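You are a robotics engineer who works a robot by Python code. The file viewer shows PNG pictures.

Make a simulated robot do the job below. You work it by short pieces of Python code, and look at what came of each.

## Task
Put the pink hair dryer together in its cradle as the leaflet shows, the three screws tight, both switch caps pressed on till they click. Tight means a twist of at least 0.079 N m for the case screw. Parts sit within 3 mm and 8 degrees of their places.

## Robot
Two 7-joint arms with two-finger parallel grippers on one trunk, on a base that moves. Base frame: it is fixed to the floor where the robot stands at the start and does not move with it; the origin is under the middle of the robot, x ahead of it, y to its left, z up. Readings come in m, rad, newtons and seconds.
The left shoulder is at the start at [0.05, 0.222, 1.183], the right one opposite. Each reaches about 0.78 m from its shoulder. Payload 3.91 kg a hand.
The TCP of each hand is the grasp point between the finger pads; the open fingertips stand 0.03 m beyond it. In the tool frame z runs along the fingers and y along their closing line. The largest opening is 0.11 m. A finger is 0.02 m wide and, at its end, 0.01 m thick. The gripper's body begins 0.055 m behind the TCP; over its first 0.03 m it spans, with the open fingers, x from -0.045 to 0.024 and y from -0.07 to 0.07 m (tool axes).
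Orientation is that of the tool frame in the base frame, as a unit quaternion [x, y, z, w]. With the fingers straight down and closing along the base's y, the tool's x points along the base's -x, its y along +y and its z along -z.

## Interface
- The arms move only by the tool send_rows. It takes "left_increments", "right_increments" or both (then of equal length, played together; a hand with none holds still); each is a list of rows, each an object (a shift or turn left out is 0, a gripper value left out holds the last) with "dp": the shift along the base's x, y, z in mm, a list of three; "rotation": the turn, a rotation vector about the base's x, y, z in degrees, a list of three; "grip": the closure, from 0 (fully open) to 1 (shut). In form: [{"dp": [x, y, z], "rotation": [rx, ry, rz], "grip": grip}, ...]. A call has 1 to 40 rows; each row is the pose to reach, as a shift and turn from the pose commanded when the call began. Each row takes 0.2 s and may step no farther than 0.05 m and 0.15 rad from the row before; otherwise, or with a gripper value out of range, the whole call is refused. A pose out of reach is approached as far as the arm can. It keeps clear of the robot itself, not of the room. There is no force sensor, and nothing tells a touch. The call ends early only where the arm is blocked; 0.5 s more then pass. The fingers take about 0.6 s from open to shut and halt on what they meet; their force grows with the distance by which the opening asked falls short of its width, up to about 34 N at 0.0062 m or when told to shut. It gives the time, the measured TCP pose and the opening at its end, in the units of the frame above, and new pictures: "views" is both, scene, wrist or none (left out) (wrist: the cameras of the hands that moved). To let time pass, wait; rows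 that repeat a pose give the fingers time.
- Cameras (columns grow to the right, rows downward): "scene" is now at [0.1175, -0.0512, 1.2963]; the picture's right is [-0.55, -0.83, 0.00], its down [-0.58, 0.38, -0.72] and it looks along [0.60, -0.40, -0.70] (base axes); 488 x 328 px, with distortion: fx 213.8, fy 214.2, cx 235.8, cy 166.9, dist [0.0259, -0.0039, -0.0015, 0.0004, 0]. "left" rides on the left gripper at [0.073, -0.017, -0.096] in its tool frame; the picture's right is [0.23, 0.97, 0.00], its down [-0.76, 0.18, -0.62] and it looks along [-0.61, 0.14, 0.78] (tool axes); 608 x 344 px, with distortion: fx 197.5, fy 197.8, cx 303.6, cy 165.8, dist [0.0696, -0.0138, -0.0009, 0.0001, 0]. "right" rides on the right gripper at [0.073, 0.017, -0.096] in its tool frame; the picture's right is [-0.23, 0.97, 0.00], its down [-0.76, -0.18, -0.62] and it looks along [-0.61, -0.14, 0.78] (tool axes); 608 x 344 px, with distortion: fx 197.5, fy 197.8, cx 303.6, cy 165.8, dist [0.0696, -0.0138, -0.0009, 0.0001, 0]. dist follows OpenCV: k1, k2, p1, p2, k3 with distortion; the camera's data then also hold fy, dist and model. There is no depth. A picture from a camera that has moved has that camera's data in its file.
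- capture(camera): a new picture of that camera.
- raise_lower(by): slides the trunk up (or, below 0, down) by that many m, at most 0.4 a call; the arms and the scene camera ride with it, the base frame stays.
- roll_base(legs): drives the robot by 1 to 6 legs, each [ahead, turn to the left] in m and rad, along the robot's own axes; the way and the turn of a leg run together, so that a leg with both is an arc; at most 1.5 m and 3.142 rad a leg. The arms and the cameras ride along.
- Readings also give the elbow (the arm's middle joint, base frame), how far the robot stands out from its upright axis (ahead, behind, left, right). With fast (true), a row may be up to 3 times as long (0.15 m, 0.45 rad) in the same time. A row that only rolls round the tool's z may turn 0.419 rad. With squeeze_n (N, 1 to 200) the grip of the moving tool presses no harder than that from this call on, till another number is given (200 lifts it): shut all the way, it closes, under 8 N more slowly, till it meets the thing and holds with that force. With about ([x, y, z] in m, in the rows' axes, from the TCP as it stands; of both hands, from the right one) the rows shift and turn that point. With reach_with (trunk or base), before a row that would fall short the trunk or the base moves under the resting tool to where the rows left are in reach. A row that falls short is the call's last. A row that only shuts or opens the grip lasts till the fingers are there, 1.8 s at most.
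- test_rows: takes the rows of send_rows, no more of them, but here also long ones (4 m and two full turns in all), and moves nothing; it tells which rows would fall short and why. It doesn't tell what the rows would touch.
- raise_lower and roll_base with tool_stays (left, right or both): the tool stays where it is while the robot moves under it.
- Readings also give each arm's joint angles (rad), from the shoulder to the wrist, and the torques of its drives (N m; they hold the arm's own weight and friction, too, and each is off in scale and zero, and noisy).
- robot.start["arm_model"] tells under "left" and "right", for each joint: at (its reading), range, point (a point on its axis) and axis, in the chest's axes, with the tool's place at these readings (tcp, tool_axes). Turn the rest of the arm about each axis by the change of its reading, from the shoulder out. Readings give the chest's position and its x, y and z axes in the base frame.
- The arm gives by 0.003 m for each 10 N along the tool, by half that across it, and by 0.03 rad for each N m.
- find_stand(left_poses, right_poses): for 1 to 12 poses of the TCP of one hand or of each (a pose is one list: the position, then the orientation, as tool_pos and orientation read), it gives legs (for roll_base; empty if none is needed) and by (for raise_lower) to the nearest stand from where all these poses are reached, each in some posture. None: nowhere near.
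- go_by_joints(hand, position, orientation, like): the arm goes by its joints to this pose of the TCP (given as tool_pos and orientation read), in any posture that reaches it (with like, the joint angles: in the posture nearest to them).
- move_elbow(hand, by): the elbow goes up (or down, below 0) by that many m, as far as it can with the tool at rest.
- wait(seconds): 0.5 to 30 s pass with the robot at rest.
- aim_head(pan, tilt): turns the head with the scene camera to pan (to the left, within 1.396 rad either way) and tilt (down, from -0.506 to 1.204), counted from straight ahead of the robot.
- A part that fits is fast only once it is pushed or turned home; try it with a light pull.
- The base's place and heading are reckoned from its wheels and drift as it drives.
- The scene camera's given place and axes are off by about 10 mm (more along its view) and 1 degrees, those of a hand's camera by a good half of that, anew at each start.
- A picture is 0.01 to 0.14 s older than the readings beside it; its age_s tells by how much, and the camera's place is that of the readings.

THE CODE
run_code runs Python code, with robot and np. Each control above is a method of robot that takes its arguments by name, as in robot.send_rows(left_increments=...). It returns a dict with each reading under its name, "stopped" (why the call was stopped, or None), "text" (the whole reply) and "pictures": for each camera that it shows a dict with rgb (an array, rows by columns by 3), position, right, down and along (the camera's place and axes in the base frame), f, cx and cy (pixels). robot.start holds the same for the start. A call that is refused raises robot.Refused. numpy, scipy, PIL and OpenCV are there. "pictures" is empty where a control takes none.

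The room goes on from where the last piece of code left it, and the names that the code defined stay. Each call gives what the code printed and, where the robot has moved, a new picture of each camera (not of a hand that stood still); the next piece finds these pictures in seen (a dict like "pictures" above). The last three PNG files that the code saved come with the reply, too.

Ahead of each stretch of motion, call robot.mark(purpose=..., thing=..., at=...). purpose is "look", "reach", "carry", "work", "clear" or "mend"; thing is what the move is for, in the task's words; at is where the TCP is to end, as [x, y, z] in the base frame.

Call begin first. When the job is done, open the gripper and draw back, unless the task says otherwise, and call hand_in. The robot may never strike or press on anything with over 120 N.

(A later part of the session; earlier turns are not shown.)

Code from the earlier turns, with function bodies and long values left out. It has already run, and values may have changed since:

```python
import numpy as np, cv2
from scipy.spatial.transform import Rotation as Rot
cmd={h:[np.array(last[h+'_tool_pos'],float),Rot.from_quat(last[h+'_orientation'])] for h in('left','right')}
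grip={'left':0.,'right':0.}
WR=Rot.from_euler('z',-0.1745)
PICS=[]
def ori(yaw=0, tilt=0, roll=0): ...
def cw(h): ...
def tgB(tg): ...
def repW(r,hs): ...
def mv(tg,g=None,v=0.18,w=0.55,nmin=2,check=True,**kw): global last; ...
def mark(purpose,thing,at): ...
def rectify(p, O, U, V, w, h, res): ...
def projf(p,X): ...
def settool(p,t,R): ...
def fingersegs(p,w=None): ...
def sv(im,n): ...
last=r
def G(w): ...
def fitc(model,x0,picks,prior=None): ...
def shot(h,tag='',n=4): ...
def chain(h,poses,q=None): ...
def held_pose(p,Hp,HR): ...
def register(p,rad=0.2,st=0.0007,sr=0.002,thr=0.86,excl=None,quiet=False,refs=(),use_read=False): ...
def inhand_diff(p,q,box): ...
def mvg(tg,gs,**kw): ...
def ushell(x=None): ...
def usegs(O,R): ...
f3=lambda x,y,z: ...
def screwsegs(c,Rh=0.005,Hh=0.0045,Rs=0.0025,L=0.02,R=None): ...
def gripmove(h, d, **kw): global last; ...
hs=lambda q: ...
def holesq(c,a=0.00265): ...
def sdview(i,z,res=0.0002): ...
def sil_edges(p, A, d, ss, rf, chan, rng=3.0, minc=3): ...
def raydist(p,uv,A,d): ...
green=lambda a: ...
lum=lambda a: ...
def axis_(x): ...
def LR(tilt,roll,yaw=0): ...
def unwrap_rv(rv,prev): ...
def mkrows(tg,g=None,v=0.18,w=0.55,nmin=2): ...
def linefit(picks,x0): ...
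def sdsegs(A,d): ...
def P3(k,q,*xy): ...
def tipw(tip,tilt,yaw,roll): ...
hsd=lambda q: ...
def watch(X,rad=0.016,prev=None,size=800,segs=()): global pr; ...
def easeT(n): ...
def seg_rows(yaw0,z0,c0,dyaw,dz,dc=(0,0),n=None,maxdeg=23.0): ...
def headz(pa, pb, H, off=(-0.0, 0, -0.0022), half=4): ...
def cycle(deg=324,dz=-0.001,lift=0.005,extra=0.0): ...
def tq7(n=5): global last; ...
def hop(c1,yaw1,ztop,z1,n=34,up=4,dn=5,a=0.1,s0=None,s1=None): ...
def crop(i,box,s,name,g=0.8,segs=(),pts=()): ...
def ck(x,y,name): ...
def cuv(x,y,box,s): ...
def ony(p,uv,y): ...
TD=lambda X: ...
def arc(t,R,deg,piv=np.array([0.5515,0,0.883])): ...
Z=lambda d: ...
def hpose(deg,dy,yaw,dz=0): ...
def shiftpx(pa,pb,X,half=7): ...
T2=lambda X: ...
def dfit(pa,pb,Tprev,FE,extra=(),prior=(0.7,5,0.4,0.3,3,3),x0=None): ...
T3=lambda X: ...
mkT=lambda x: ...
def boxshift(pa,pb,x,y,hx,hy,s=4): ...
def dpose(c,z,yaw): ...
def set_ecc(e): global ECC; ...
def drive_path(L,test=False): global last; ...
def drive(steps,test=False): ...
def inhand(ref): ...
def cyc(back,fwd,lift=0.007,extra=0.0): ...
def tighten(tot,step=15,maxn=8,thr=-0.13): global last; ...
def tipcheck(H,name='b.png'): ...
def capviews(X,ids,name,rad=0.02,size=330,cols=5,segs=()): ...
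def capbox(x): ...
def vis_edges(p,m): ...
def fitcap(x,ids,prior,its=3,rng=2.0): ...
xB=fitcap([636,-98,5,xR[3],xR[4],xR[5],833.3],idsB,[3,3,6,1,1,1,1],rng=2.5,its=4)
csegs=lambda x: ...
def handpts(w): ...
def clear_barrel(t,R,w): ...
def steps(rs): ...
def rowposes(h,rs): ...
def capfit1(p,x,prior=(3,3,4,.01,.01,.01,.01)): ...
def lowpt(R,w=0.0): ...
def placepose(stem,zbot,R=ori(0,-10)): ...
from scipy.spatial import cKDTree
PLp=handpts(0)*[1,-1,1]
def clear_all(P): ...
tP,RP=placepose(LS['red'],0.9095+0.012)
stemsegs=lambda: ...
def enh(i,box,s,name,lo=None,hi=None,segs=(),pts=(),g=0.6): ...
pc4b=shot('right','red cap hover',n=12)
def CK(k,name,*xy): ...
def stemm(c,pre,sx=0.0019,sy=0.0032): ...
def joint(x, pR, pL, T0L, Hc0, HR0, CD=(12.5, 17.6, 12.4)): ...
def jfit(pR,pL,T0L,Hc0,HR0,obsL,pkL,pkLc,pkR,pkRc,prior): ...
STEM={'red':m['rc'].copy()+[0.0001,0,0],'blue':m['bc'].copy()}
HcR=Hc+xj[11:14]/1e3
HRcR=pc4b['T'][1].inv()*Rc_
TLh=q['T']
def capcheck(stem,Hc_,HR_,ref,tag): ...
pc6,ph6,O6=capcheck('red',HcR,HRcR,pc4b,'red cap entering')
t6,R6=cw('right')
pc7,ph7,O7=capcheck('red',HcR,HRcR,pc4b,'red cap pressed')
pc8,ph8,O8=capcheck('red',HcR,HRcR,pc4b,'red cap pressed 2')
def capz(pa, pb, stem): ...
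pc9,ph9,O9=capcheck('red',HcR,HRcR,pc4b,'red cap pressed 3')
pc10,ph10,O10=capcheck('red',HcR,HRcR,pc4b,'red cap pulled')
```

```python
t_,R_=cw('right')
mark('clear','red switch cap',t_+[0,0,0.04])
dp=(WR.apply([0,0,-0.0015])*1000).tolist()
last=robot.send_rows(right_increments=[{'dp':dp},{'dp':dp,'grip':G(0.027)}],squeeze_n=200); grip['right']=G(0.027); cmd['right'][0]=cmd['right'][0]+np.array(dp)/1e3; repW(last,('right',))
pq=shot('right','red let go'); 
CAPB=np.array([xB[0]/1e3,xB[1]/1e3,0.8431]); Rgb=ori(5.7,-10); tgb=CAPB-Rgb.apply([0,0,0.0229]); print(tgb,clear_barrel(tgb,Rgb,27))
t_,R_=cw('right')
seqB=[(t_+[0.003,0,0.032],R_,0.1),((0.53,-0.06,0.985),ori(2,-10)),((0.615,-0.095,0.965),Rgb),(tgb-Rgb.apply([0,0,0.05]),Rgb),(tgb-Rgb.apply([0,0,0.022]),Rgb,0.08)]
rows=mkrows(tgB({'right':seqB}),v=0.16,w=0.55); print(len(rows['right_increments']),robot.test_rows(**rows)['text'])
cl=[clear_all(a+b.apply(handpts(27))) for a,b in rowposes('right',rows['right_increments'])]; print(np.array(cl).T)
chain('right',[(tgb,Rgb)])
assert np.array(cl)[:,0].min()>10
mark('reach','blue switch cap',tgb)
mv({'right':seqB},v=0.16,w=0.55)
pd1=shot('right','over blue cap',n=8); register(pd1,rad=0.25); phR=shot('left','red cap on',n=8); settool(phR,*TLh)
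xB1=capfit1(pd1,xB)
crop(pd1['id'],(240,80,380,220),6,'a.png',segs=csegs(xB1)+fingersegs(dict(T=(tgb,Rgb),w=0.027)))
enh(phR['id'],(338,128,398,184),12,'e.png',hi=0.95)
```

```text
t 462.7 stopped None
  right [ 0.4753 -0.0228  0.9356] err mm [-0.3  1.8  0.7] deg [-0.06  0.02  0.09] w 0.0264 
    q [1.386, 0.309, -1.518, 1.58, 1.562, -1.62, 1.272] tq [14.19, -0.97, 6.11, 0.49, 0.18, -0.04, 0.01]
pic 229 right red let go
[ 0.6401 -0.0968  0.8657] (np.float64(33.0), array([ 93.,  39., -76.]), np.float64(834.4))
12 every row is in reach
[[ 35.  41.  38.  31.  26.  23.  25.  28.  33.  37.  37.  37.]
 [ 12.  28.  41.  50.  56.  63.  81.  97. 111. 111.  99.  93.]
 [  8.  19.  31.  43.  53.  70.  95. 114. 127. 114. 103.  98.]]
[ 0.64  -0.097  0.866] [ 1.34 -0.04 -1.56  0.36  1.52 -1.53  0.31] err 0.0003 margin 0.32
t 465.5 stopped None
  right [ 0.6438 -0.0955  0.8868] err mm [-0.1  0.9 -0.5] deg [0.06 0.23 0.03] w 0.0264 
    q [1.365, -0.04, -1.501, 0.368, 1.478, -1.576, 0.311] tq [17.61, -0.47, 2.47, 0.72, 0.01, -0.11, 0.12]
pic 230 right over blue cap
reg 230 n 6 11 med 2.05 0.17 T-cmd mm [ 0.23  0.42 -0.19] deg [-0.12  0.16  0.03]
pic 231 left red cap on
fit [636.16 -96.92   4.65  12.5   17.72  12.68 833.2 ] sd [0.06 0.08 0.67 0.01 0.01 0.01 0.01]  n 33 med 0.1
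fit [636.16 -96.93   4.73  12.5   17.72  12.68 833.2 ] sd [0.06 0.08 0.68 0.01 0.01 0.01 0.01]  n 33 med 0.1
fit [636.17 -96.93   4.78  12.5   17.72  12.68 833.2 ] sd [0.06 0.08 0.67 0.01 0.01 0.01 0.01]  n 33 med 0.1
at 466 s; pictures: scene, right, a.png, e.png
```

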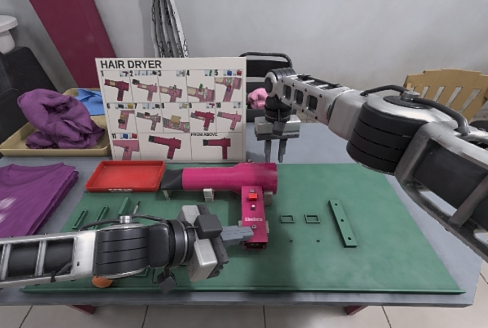

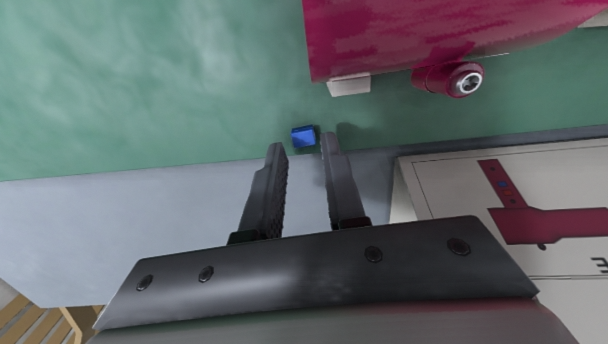

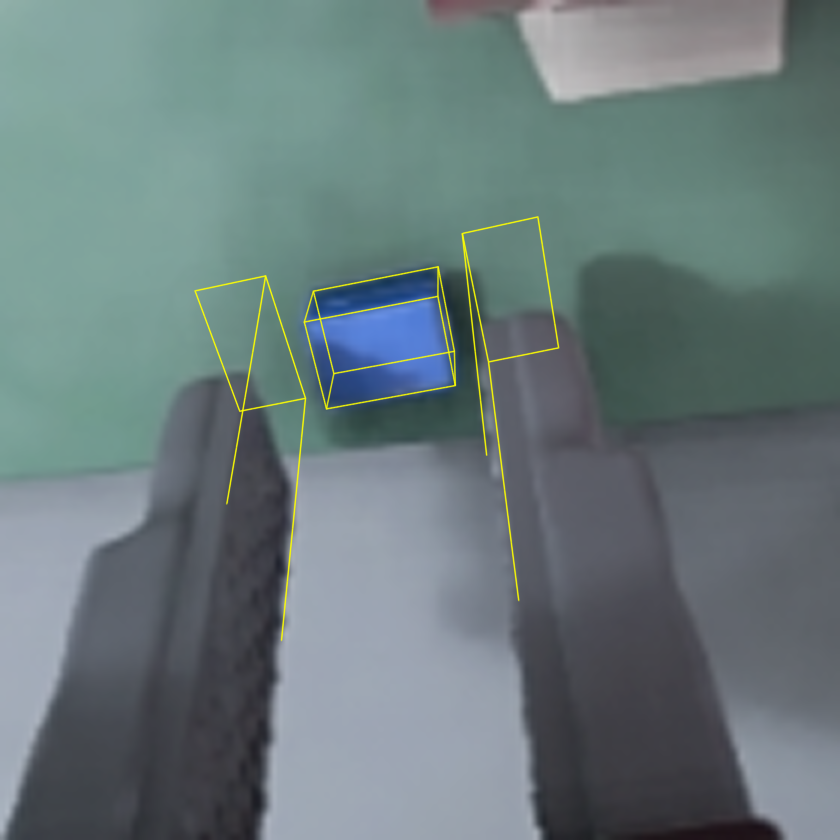

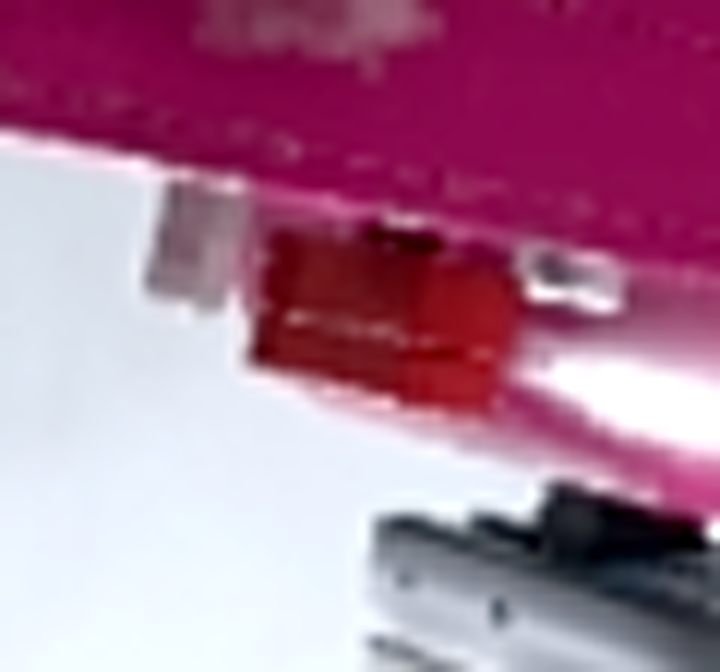

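```python
mv({'right':[(tgb+[-0.0003,-0.0002,0.0002],Rgb)]},v=0.05,nmin=4)
pd2=shot('right','at blue cap',n=8); register(pd2,rad=0.25); xB2=capfit1(pd2,xB1)
hb_=pd2['T'][1].inv().apply(np.array([xB2[0],xB2[1],xB2[6]])/1e3-pd2['T'][0]); print('cap in tool',np.round(hb_*1e3,2),'red was',np.round(HcR*1e3,2))
assert abs(hb_[1])<0.002 and abs(hb_[0]+0.002)<0.003
gripmove('right',Rgb.apply([0,hb_[1],0]),squeeze_n=30)
pd3=shot('right','blue cap gripped',n=8); register(pd3,rad=0.25); xB3=capfit1(pd3,xB2)
HcB=pd3['T'][1].inv().apply(np.array([xB3[0],xB3[1],xB3[6]])/1e3-pd3['T'][0]); print('cap in tool',np.round(HcB*1e3,2),last['right_width'])
enh(pd3['id'],(270,115,340,185),12,'a.png',segs=csegs(xB3),hi=0.8)
```

```text
t 466.8 stopped None
  right [ 0.6395 -0.096   0.866 ] err mm [-0.3  1.   0.1] deg [ 0.06  0.12 -0.08] w 0.0264 
    q [1.325, -0.037, -1.499, 0.377, 1.463, -1.539, 0.316] tq [17.64, -1.21, 2.45, 0.09, 0.02, -0.12, 0.0]
pic 232 right at blue cap
reg 232 n 7 11 med 2.78 0.23 T-cmd mm [-0.54  0.24 -0.47] deg [-0.07  0.09 -0.09]
fit [636.19 -97.49   4.72  12.5   17.72  12.68 833.2 ] sd [0.06 0.08 0.69 0.01 0.01 0.01 0.01]  n 31 med 0.2
fit [636.18 -97.55   4.55  12.5   17.72  12.68 833.2 ] sd [0.06 0.11 0.73 0.01 0.01 0.01 0.01]  n 27 med 0.2
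fit [636.17 -97.54   4.44  12.51  17.72  12.68 833.2 ] sd [0.06 0.11 0.73 0.01 0.01 0.01 0.01]  n 27 med 0.2
cap in tool [-2.57 -0.46 32.23] red was [-2.64  0.29 32.06]
t 467.7 stopped None
  right [ 0.6394 -0.0963  0.8663] err mm [-0.4  1.1  0.4] deg [ 0.06  0.12 -0.08] w 0.0178 
    q [1.325, -0.031, -1.499, 0.384, 1.461, -1.539, 0.319] tq [17.7, -1.35, 2.52, 0.15, 0.02, -0.18, 0.05]
pic 233 right blue cap gripped
reg 233 n 7 11 med 2.65 0.21 T-cmd mm [-0.62  0.67 -0.24] deg [-0.06  0.08 -0.07]
fit [636.   -97.54  -0.04  12.51  17.72  12.68 833.2 ] sd [0.08 3.   1.4  0.01 0.01 0.01 0.01]  n 16 med 0.45
fit [636.04 -97.52   2.88  12.51  17.72  12.68 833.2 ] sd [0.17 3.   1.33 0.01 0.01 0.01 0.01]  n 14 med 0.2
fit [636.11 -97.52   2.84  12.5   17.72  12.68 833.2 ] sd [0.16 3.   1.13 0.01 0.01 0.01 0.01]  n 16 med 0.2
cap in tool [-2.58 -0.42 32.46] 0.0178
at 468 s; pictures: scene, right, a.png
```

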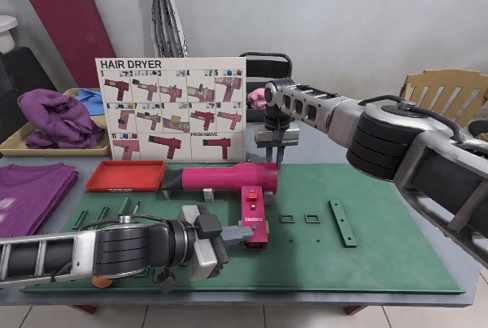

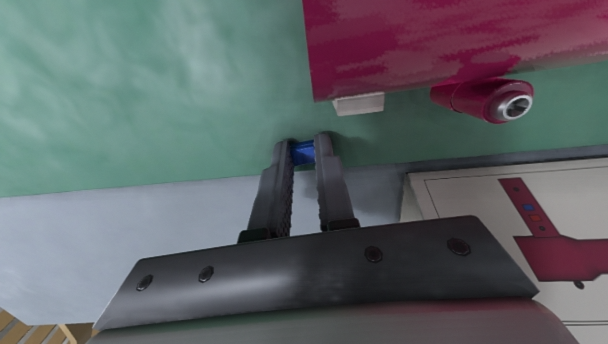

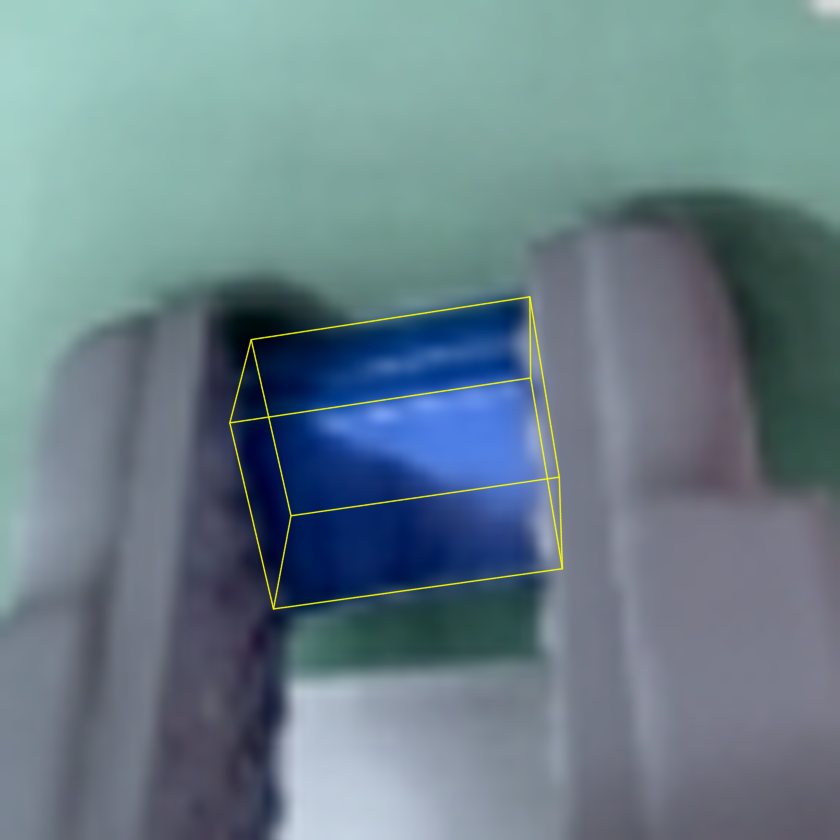

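```python
HcB=np.array([HcB[0],HcR[1],0.0323]); HRcB=RP.inv()
tB=t6+(STEM['blue']-STEM['red'])+[-0.0003,0,0.0045+0.006]
tc,Rc=cw('right')
seqBc=[(tc-Rc.apply([0,0,0.075]),Rc,0.13),((0.60,-0.08,0.985),ori(4,-10)),((0.49,-0.036,0.985),ori(0,-10)),(tB+[0,0,0.012],RP,0.12),(tB,RP,0.04)]
rows=mkrows(tgB({'right':seqBc}),v=0.16,w=0.55); print(len(rows['right_increments']),robot.test_rows(**rows)['text'])
cl=[clear_all(np.vstack([a+b.apply(handpts(17.6)),a+b.apply([[0,0,0.034]])])) for a,b in rowposes('right',rows['right_increments'])]; print(np.array(cl).T)
Lp=cw('left')[0]+cw('left')[1].apply(PLp); print([round(cKDTree(Lp).query(a+b.apply(handpts(17.6)))[0].min()*1e3) for a,b in rowposes('right',rows['right_increments'])])
assert np.array(cl)[:,0].min()>10
mark('carry','blue switch cap',tB-[0,0,0.013])
mv({'right':seqBc},v=0.16,w=0.55)
pd4,pe4,Ob4=capcheck('blue',HcB,HRcB,pc4b,'blue cap hover')
print(inhand_diff(pd4,pd3,(290,142,316,162)))
```

```text
14 every row is in reach
[[ 36.  37.  41.  44.  36.  39.  29.  30.  38.  51.  58.  64.  61.  60.]
 [ 83. 102. 121. 118. 100.  89.  69.  56.  52.  49.  36.  25.  19.  16.]
 [ 90. 106. 128. 136. 115.  99.  73.  53.  45.  39.  26.  15.   9.   5.]]
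[176, 183, 188, 188, 174, 164, 141, 119, 93, 70, 48, 33, 28, 25]
t 470.8 stopped None
  right [ 0.4518 -0.0231  0.9478] err mm [ 0.3  1.6 -0.7] deg [-0.21  0.35  0.11] w 0.0178 
    q [1.398, 0.333, -1.51, 1.686, 1.587, -1.635, 1.356] tq [13.27, -0.87, 5.73, 0.28, 0.1, 0.03, -0.01]
pic 234 right blue cap hover
relreg 234 n 30 med 0.14 T-cmd mm [ 0.72  0.99 -0.56] deg [-0.18  0.28 -0.13] sd [0.13 0.13 0.17]
pic 235 left blue cap hover
cap bottom - stem top, mm [0.24 0.32 5.23] deg [-0.2  0.3 -0.1]
(array([ 0.57, -1.66], dtype=float32), 0.51)
at 471 s; pictures: scene, right, d.png, e.png
```

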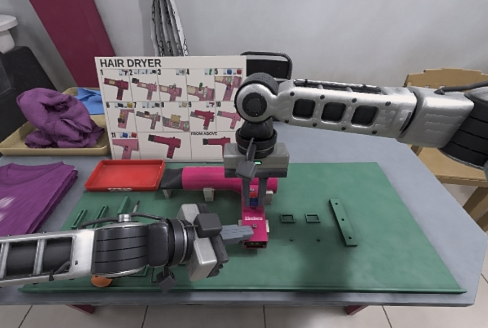

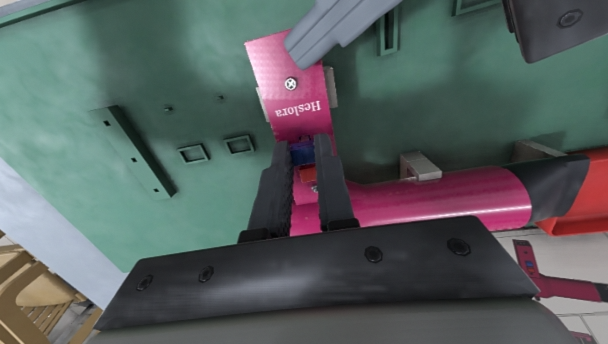

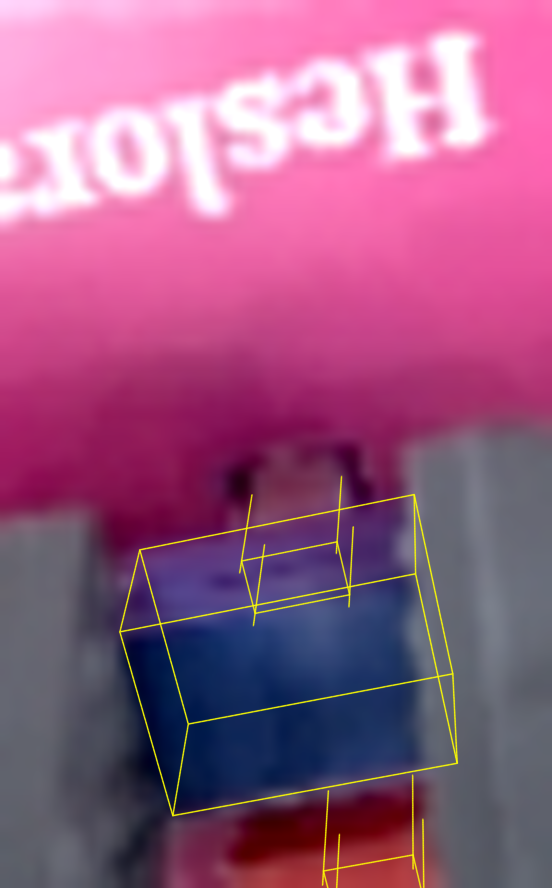

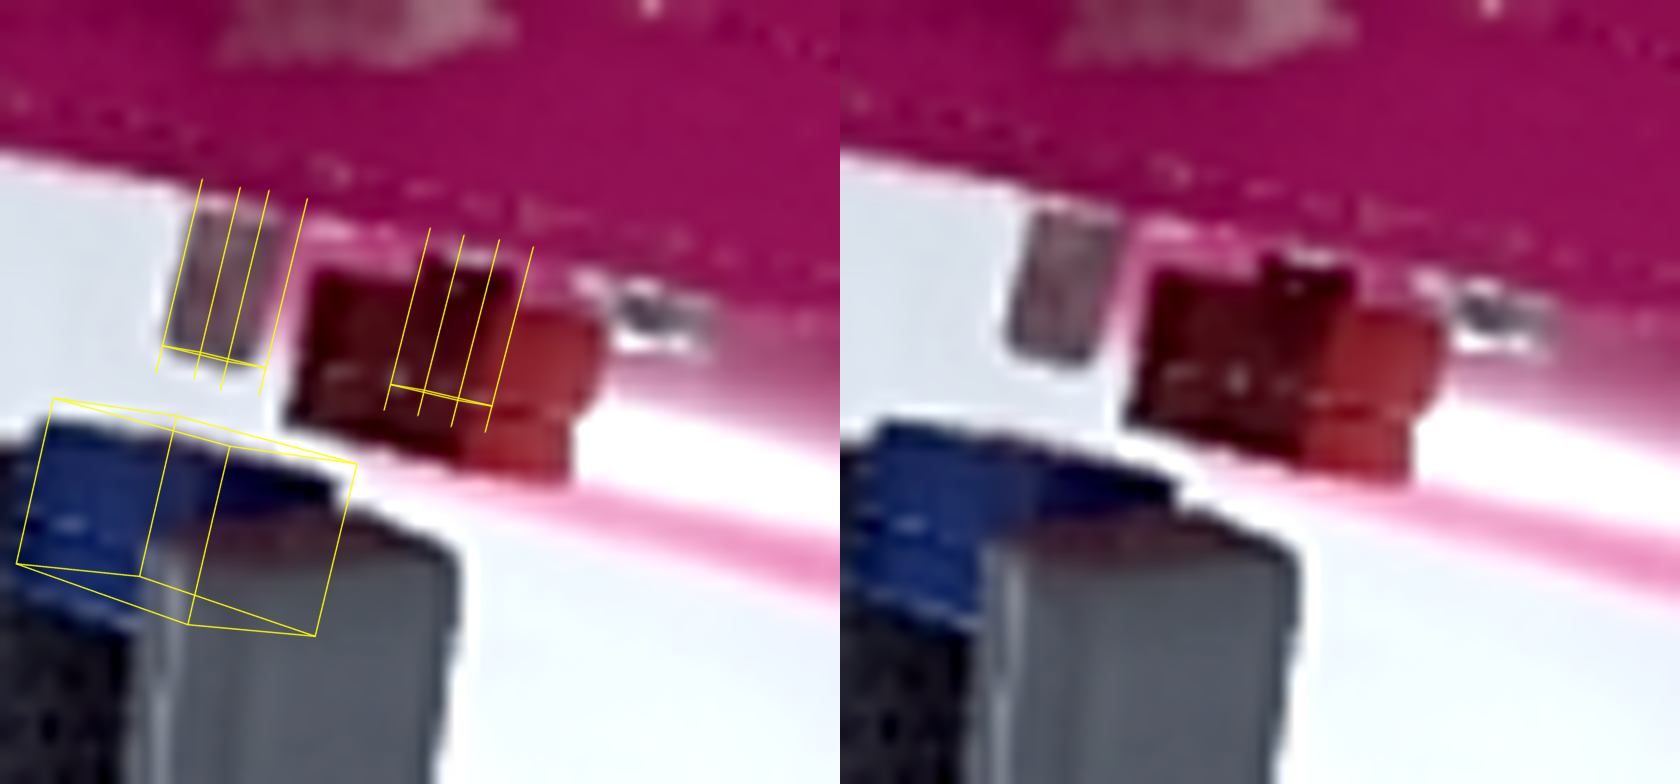

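```python
bE=(338,128); bD=(280,98)
pkl=[('b0',(pe4,cuv(43,419,bE,14))),('b2',(pe4,cuv(340,483,bE,14))),('V0',(pe4,cuv(33,455,bE,14))),('V2',(pe4,cuv(334,505,bE,14))),('B0',(pe4,cuv(120,427,bE,14))),('B1',(pe4,cuv(260,460,bE,14))),('T3',(pe4,cuv(110,622,bE,14)))]
pkr=[('T1',(pd4,cuv(200,811,bD,12))),('T1',(pd4,cuv(400,773,bD,12))),('T3',(pd4,cuv(150,628,bD,12))),('T3',(pd4,cuv(380,585,bD,12))),('B3',(pd4,cuv(260,528,bD,12))),('T0',(pd4,cuv(135,700,bD,12)))]
def mcap(x):
    O_,R_=held_pose(pd4,HcB+x[:3]/1e3,HRcB); R_=Rot.from_rotvec(np.radians([0,x[3],0]))*R_; return {k:O_+R_.apply(v) for k,v in capbox([0,0,0,12.3,17.4,12.4,0]).items()}
xb=fitc(mcap,[0,0,0,0],pkl+pkr,prior=[1,0.15,1.5,1.5])
HcB=HcB+xb[:3]/1e3; Ob=held_pose(pd4,HcB,HRcB)[0]
def mst(x): return stemm(STEM['blue']+np.array([x[0],x[1],0])/1e3,'',sx=0.0017,sy=0.003)
xs=fitc(mst,[0,0],[('V0',(pe4,cuv(190,230,bE,14))),('V0',(pe4,cuv(168,325,bE,14))),('V2',(pe4,cuv(281,240,bE,14))),('V2',(pe4,cuv(257,345,bE,14))),('V0',(pd4,cuv(250,485,bD,12))),('V3',(pd4,cuv(340,480,bD,12)))],prior=[0.3,0.3])
print('cap-stem',np.round((Ob-STEM['blue'])*1e3-[xs[0],xs[1],0],2))
```

```text
fit [ 0.94 -0.05 -1.4   0.46] sd [0.16 0.11 0.12 0.74] 
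 res px [-0.  -0.1  0.1 -0.   0.1  0.2 -0.1 -0.  -0.  -0.  -0.1  0.  -0.1 -0.2 -0.1]
fit [-0.55 -0.02] sd [0.25 0.21] 
 res px [ 0.2  0.2 -0.4 -0.2 -0.4  0.3]
cap-stem [0.11 0.29 6.77]
at 471 s; pictures: none, as the robot has not moved
```

```python
t_,R_=cw('right')
mark('work','blue switch cap: press it on',t_+[0,0,-0.0143])
mv({'right':[(t_+[-0.0002,-0.0003,-0.004],R_,0.012),(t_+[-0.0002,-0.0003,-0.0105],R_)]},v=0.008,nmin=4)
pd5,pe5,Ob5=capcheck('blue',HcB,HRcB,pc4b,'blue cap entering')
print(inhand_diff(pd5,pd4,(290,142,316,162)))
```

```text
t 472.5 stopped None
  right [ 0.4525 -0.0239  0.9384] err mm [1.2 1.1 0.4] deg [-0.21  0.35  0.11] w 0.0178 
    q [1.381, 0.333, -1.52, 1.679, 1.567, -1.621, 1.349] tq [13.14, -0.07, 5.96, 0.74, 0.11, 0.08, -0.01]
pic 236 right blue cap entering
relreg 236 n 28 med 0.13 T-cmd mm [1.24 0.91 0.24] deg [-0.14  0.31 -0.11] sd [0.11 0.12 0.15]
pic 237 left blue cap entering
cap bottom - stem top, mm [-0.13 -0.09 -2.92] deg [-0.1  0.3 -0.1]
(array([0.07, 0.79], dtype=float32), 0.94)
at 473 s; pictures: scene, right, d.png, e.png
```

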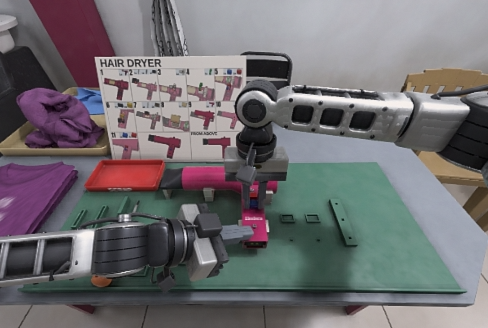

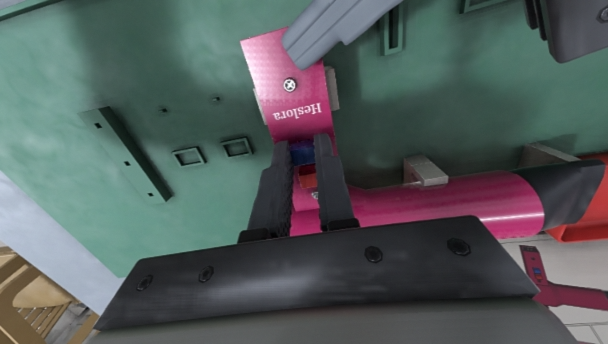

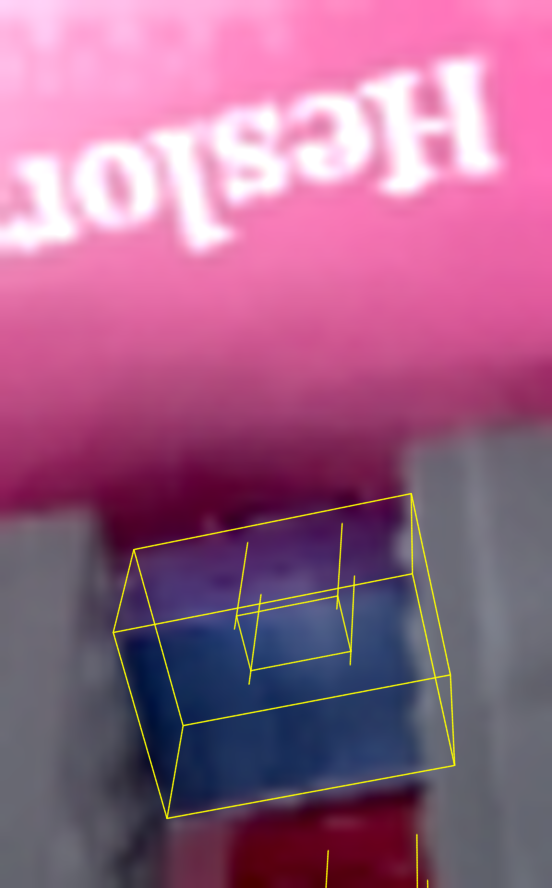

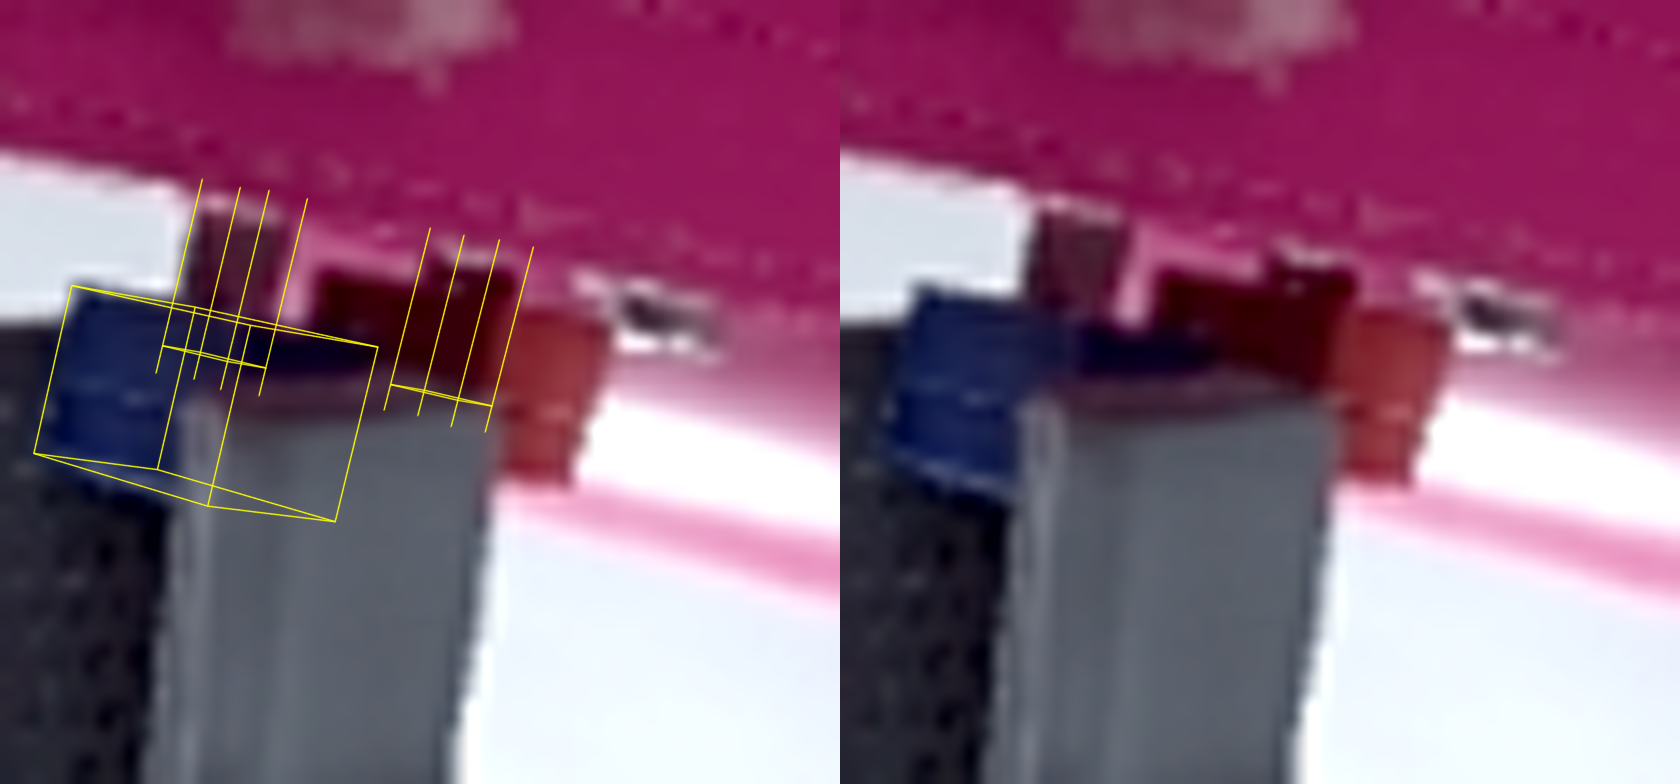

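```python
t7,R7=cw('right')
mv({'right':[(t7+[-0.0003,-0.0001,-0.0122],R7)]},v=0.009,nmin=5)
pd6,pe6,Ob6=capcheck('blue',HcB,HRcB,pc4b,'blue cap pressed')
print(inhand_diff(pd6,pd5,(290,142,316,162)))
```

```text
t 474.4 stopped None
  right [ 0.4521 -0.023   0.9338] err mm [1.1 2.2 8. ] deg [ 0.14  0.27 -0.04] w 0.0178 
    q [1.37, 0.335, -1.524, 1.677, 1.557, -1.611, 1.344] tq [6.88, -0.38, 1.23, -0.78, -0.8, 0.28, -0.05]
pic 238 right blue cap pressed
relreg 238 n 29 med 0.12 T-cmd mm [1.04 1.12 8.  ] deg [ 0.15  0.23 -0.05] sd [0.1  0.12 0.13]
pic 239 left blue cap pressed
cap bottom - stem top, mm [-0.59  0.17 -7.37] deg [ 0.2  0.2 -0. ]
(array([0.16, 0.54], dtype=float32), 0.96)
at 474 s; pictures: scene, right, d.png, e.png
```

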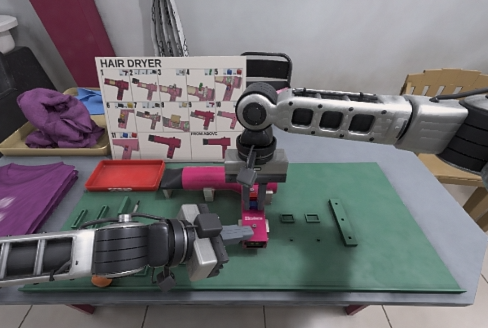

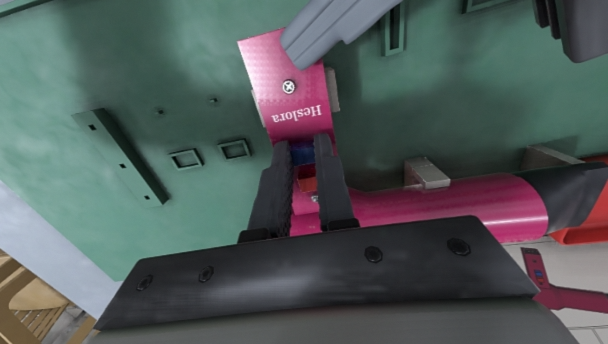

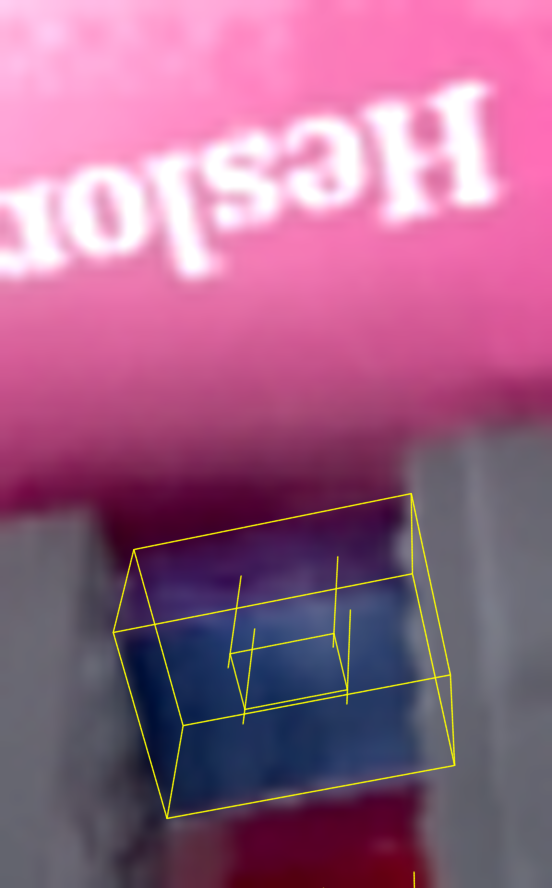

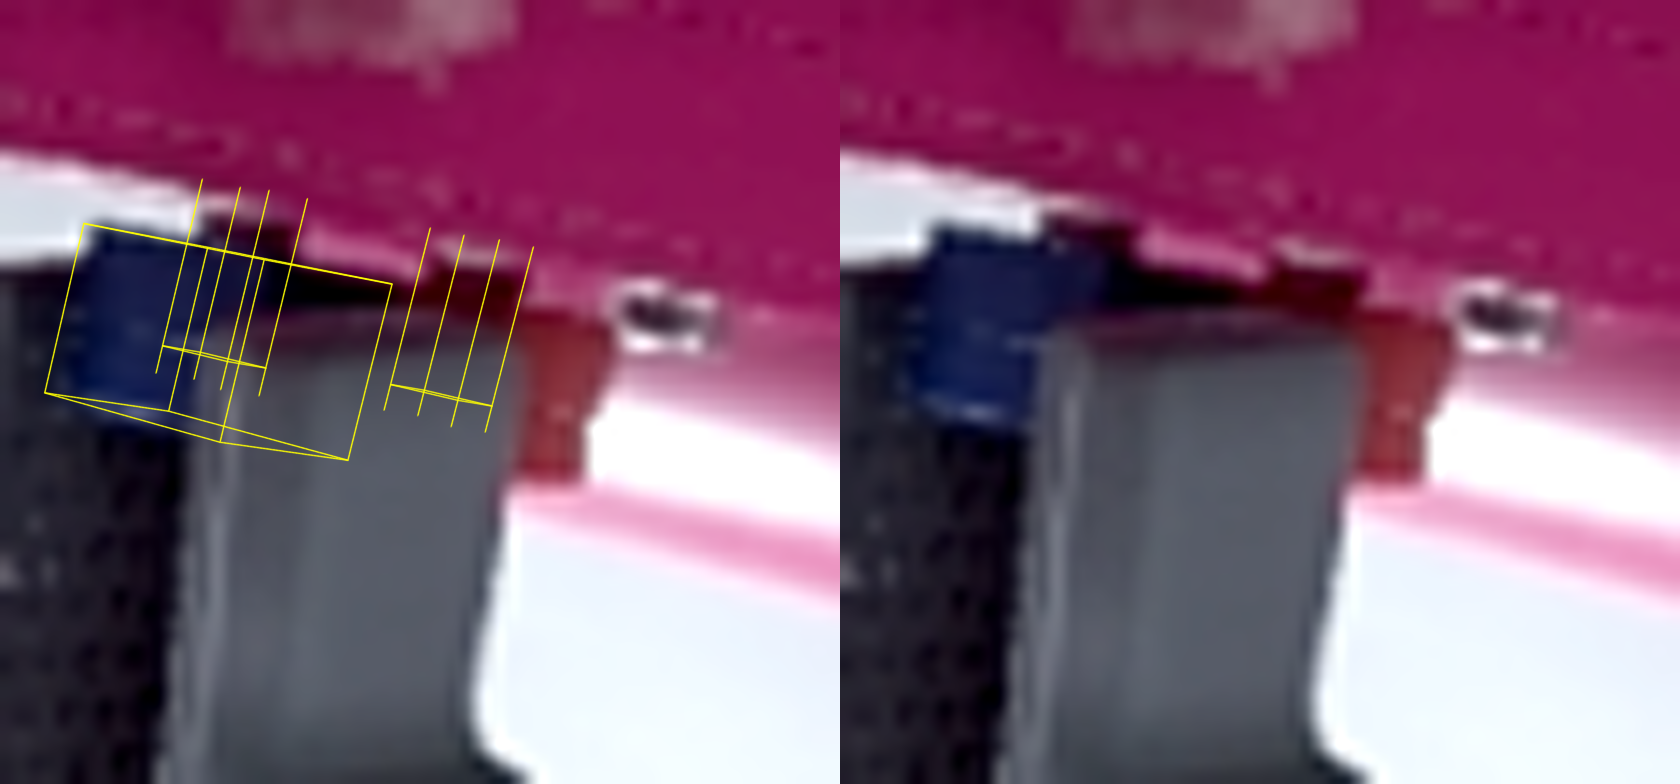

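```python
mv({'right':[(t7+[-0.0003,0,-0.0025],R7)]},v=0.015,nmin=4)
pd7,pe7,Ob7=capcheck('blue',HcB,HRcB,pc4b,'blue cap pulled')
print(inhand_diff(pd7,pd6,(290,142,316,162)),capz(pe6,pe7,'blue'),last['left_joint torques'])
```

```text
t 475.5 stopped None
  right [ 0.452  -0.0235  0.9339] err mm [ 1.   1.6 -1.6] deg [ 0.02  0.26 -0.03] w 0.0178 
    q [1.372, 0.337, -1.522, 1.682, 1.557, -1.614, 1.349] tq [14.36, 0.36, 6.16, 0.99, 0.31, -0.59, 0.12]
pic 240 right blue cap pulled
relreg 240 n 29 med 0.26 T-cmd mm [ 0.97  0.94 -1.56] deg [-0.03  0.21 -0.14] sd [0.11 0.17 0.16]
pic 241 left blue cap pulled
cap bottom - stem top, mm [-0.65  0.   -7.23] deg [-0.   0.2 -0.1]
(array([ 0.1 , -0.04], dtype=float32), 1.0) [(10.07, 0.76), (0.15, 0.95), (-0.03, 0.97)] [6.02, 2.03, 3.32, 3.71, -0.13, 0.42, 0.03]
at 476 s; pictures: scene, d.png, e.png
```

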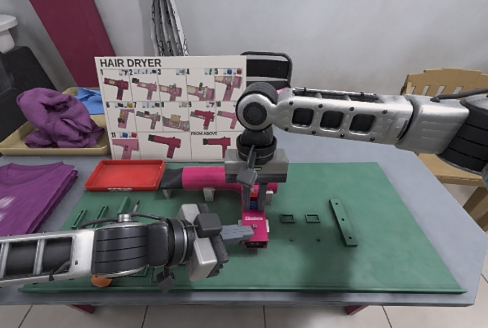

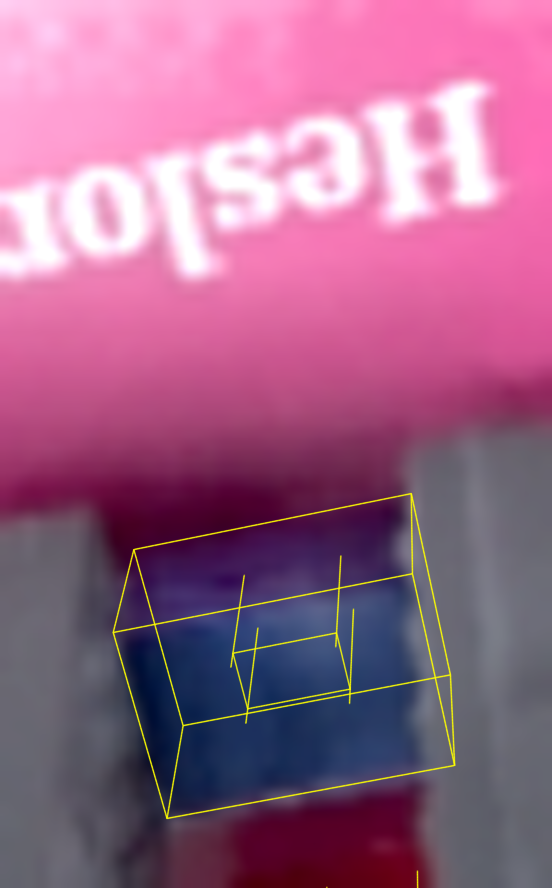

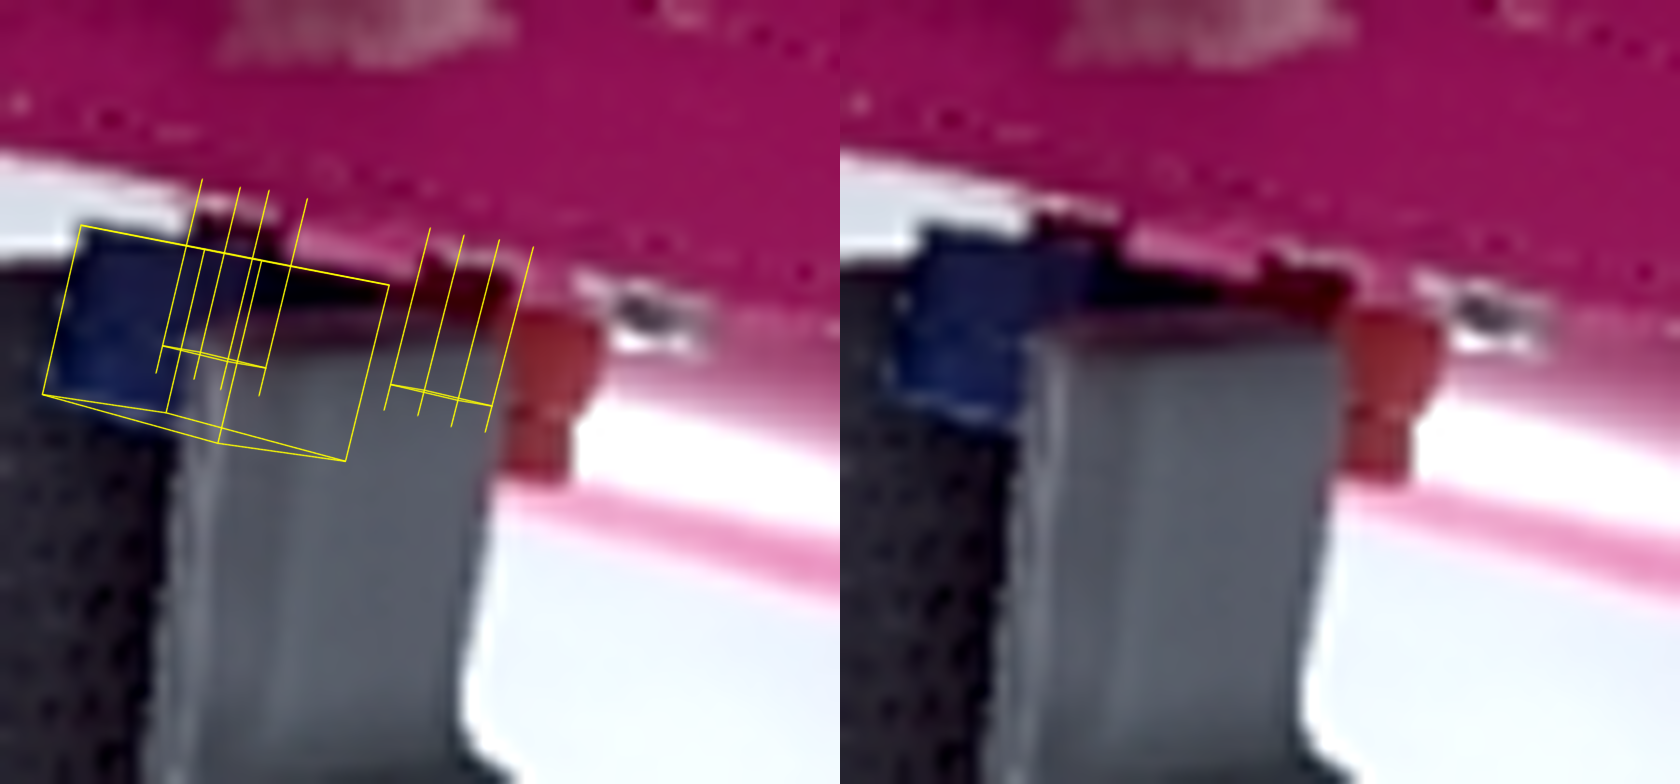

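```python
t_,R_=cw('right'); tEnd=np.array([0.43,-0.21,1.02])
mark('clear','blue switch cap',tEnd)
dp=(WR.apply([0,0,-0.0016])*1000).tolist()
last=robot.send_rows(right_increments=[{'dp':dp},{'dp':dp,'grip':G(0.028)}],squeeze_n=200); grip['right']=G(0.028); cmd['right'][0]=cmd['right'][0]+np.array(dp)/1e3; repW(last,('right',))
t_,R_=cw('right')
seqE=[(t_+[0.002,-0.001,0.035],R_,0.1),((0.448,-0.08,1.0),ori(0,-6)),(tEnd,ori(0,0))]
mvg({'right':seqE},(0.35,1.0),g={'right':0.0},v=0.17)
pz=shot('left','both caps on',n=10); settool(pz,*TLh); pzr=shot('right','done',n=6); register(pzr,rad=0.3)
sg=[v for k in STEM for kk,v in capbox([STEM[k][0]*1e3-0.2,STEM[k][1]*1e3,0,12.3,17.4,12.4,903.0]).items() if kk[0] in 'TBV']
a=enh(pz['id'],(335,125,400,180),13,'e.png',hi=0.95,segs=sg); b=enh(pz['id'],(335,125,400,180),13,'e.png',hi=0.95); sv(np.hstack([a,b]),'e.png')
```

```text
t 476.4 stopped None
  right [ 0.4506 -0.0232  0.9339] err mm [-0.4  1.8 -0. ] deg [ 0.14  0.27 -0.04] w 0.0286 
    q [1.37, 0.337, -1.522, 1.684, 1.557, -1.613, 1.349] tq [13.99, -1.3, 6.06, 0.24, 0.23, -0.1, 0.02]
t 478.8 stopped None
  right [ 0.4282 -0.2085  1.021 ] err mm [-1.8  1.5  1. ] deg [-0.02  0.23  0.01] w 0.1098 
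    q [1.489, 1.004, -1.363, 2.154, 1.616, -1.712, 1.152] tq [10.62, -0.62, 5.58, -0.64, 0.04, -0.09, 0.08]
pic 242 left both caps on
pic 243 right done
reg 243 n 5 0 med 1.04 0.00 T-cmd mm [-0.35  1.38  0.48] deg [-0.03  0.19 -0.07]
at 479 s; pictures: scene, right, e.png
```

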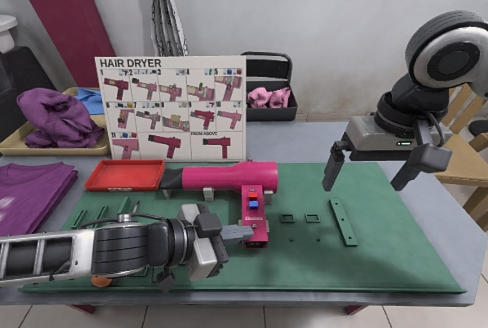

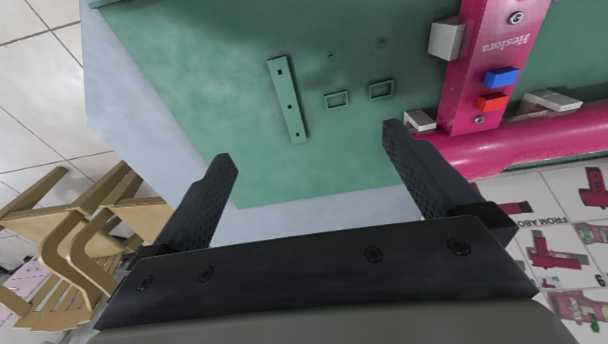

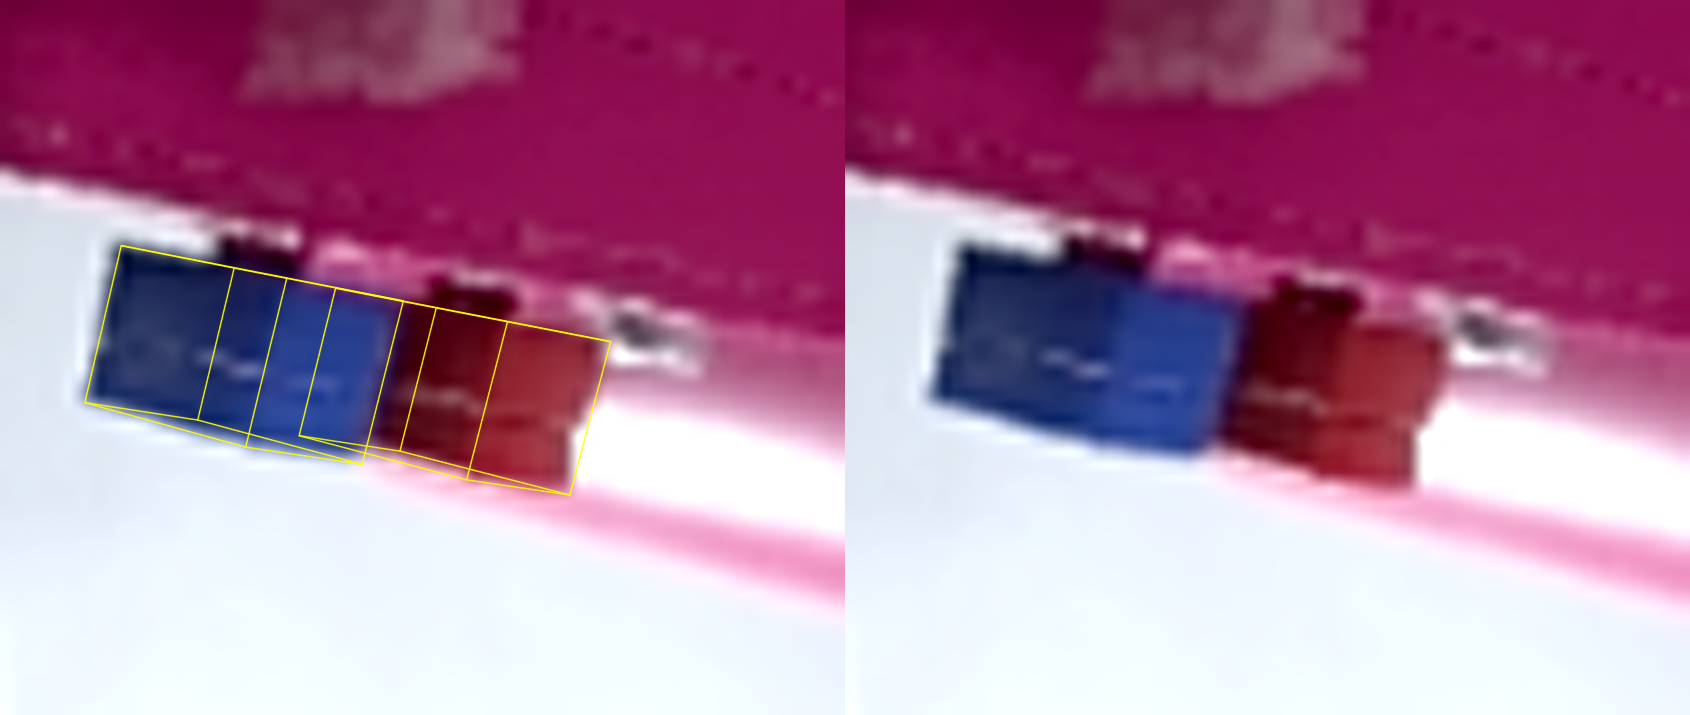

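```python
def headimg(i,c,half=0.0065,res=0.00005,g=0.8):
    p=PICS[i]; im=rectify(p,(c[0]+half,c[1]+half,c[2]),(0,-1,0),(-1,0,0),2*half,2*half,res).astype(float)
    a=im[...,1]; n=a.shape[0]; sub=a[n//4:3*n//4,n//4:3*n//4]; lo,hi=sub.min(),sub.max(); o=(np.clip((im-lo)/(hi-lo),0,1)**g*255).astype(np.uint8).copy(); cv2.putText(o,str(i),(4,16),0,0.55,(255,255,0),1,cv2.LINE_AA); return o
h1a=np.array([0.4035,-0.0238,0.9078]); h1b=np.array([0.4036,-0.024,0.9028]); h2a=np.array([0.4955,-0.0241,0.9078]); h2b=np.array([0.4955,-0.024,0.9028]); la=np.array([0.5988,-0.0246,0.9078]); lb=np.array([0.5988,-0.0246,0.903])
rowsI=[[headimg(i,h1a) for i in (128+1,130,131,138,145,144)],[headimg(i,h1b) for i in (213,217,227,234,236,243)],
       [headimg(i,h2a) for i in (125,126,129,131,145,157)],[headimg(i,h2b) for i in (213,217,227,234,189,243)],
       [headimg(i,la) for i in (135,136,137,176,181,183)],[headimg(i,lb) for i in (230,232,233,204,208,209)]]
sv(np.vstack([np.hstack(r) for r in rowsI]),'a.png')
```

```text
at 479 s; pictures: a.png
```

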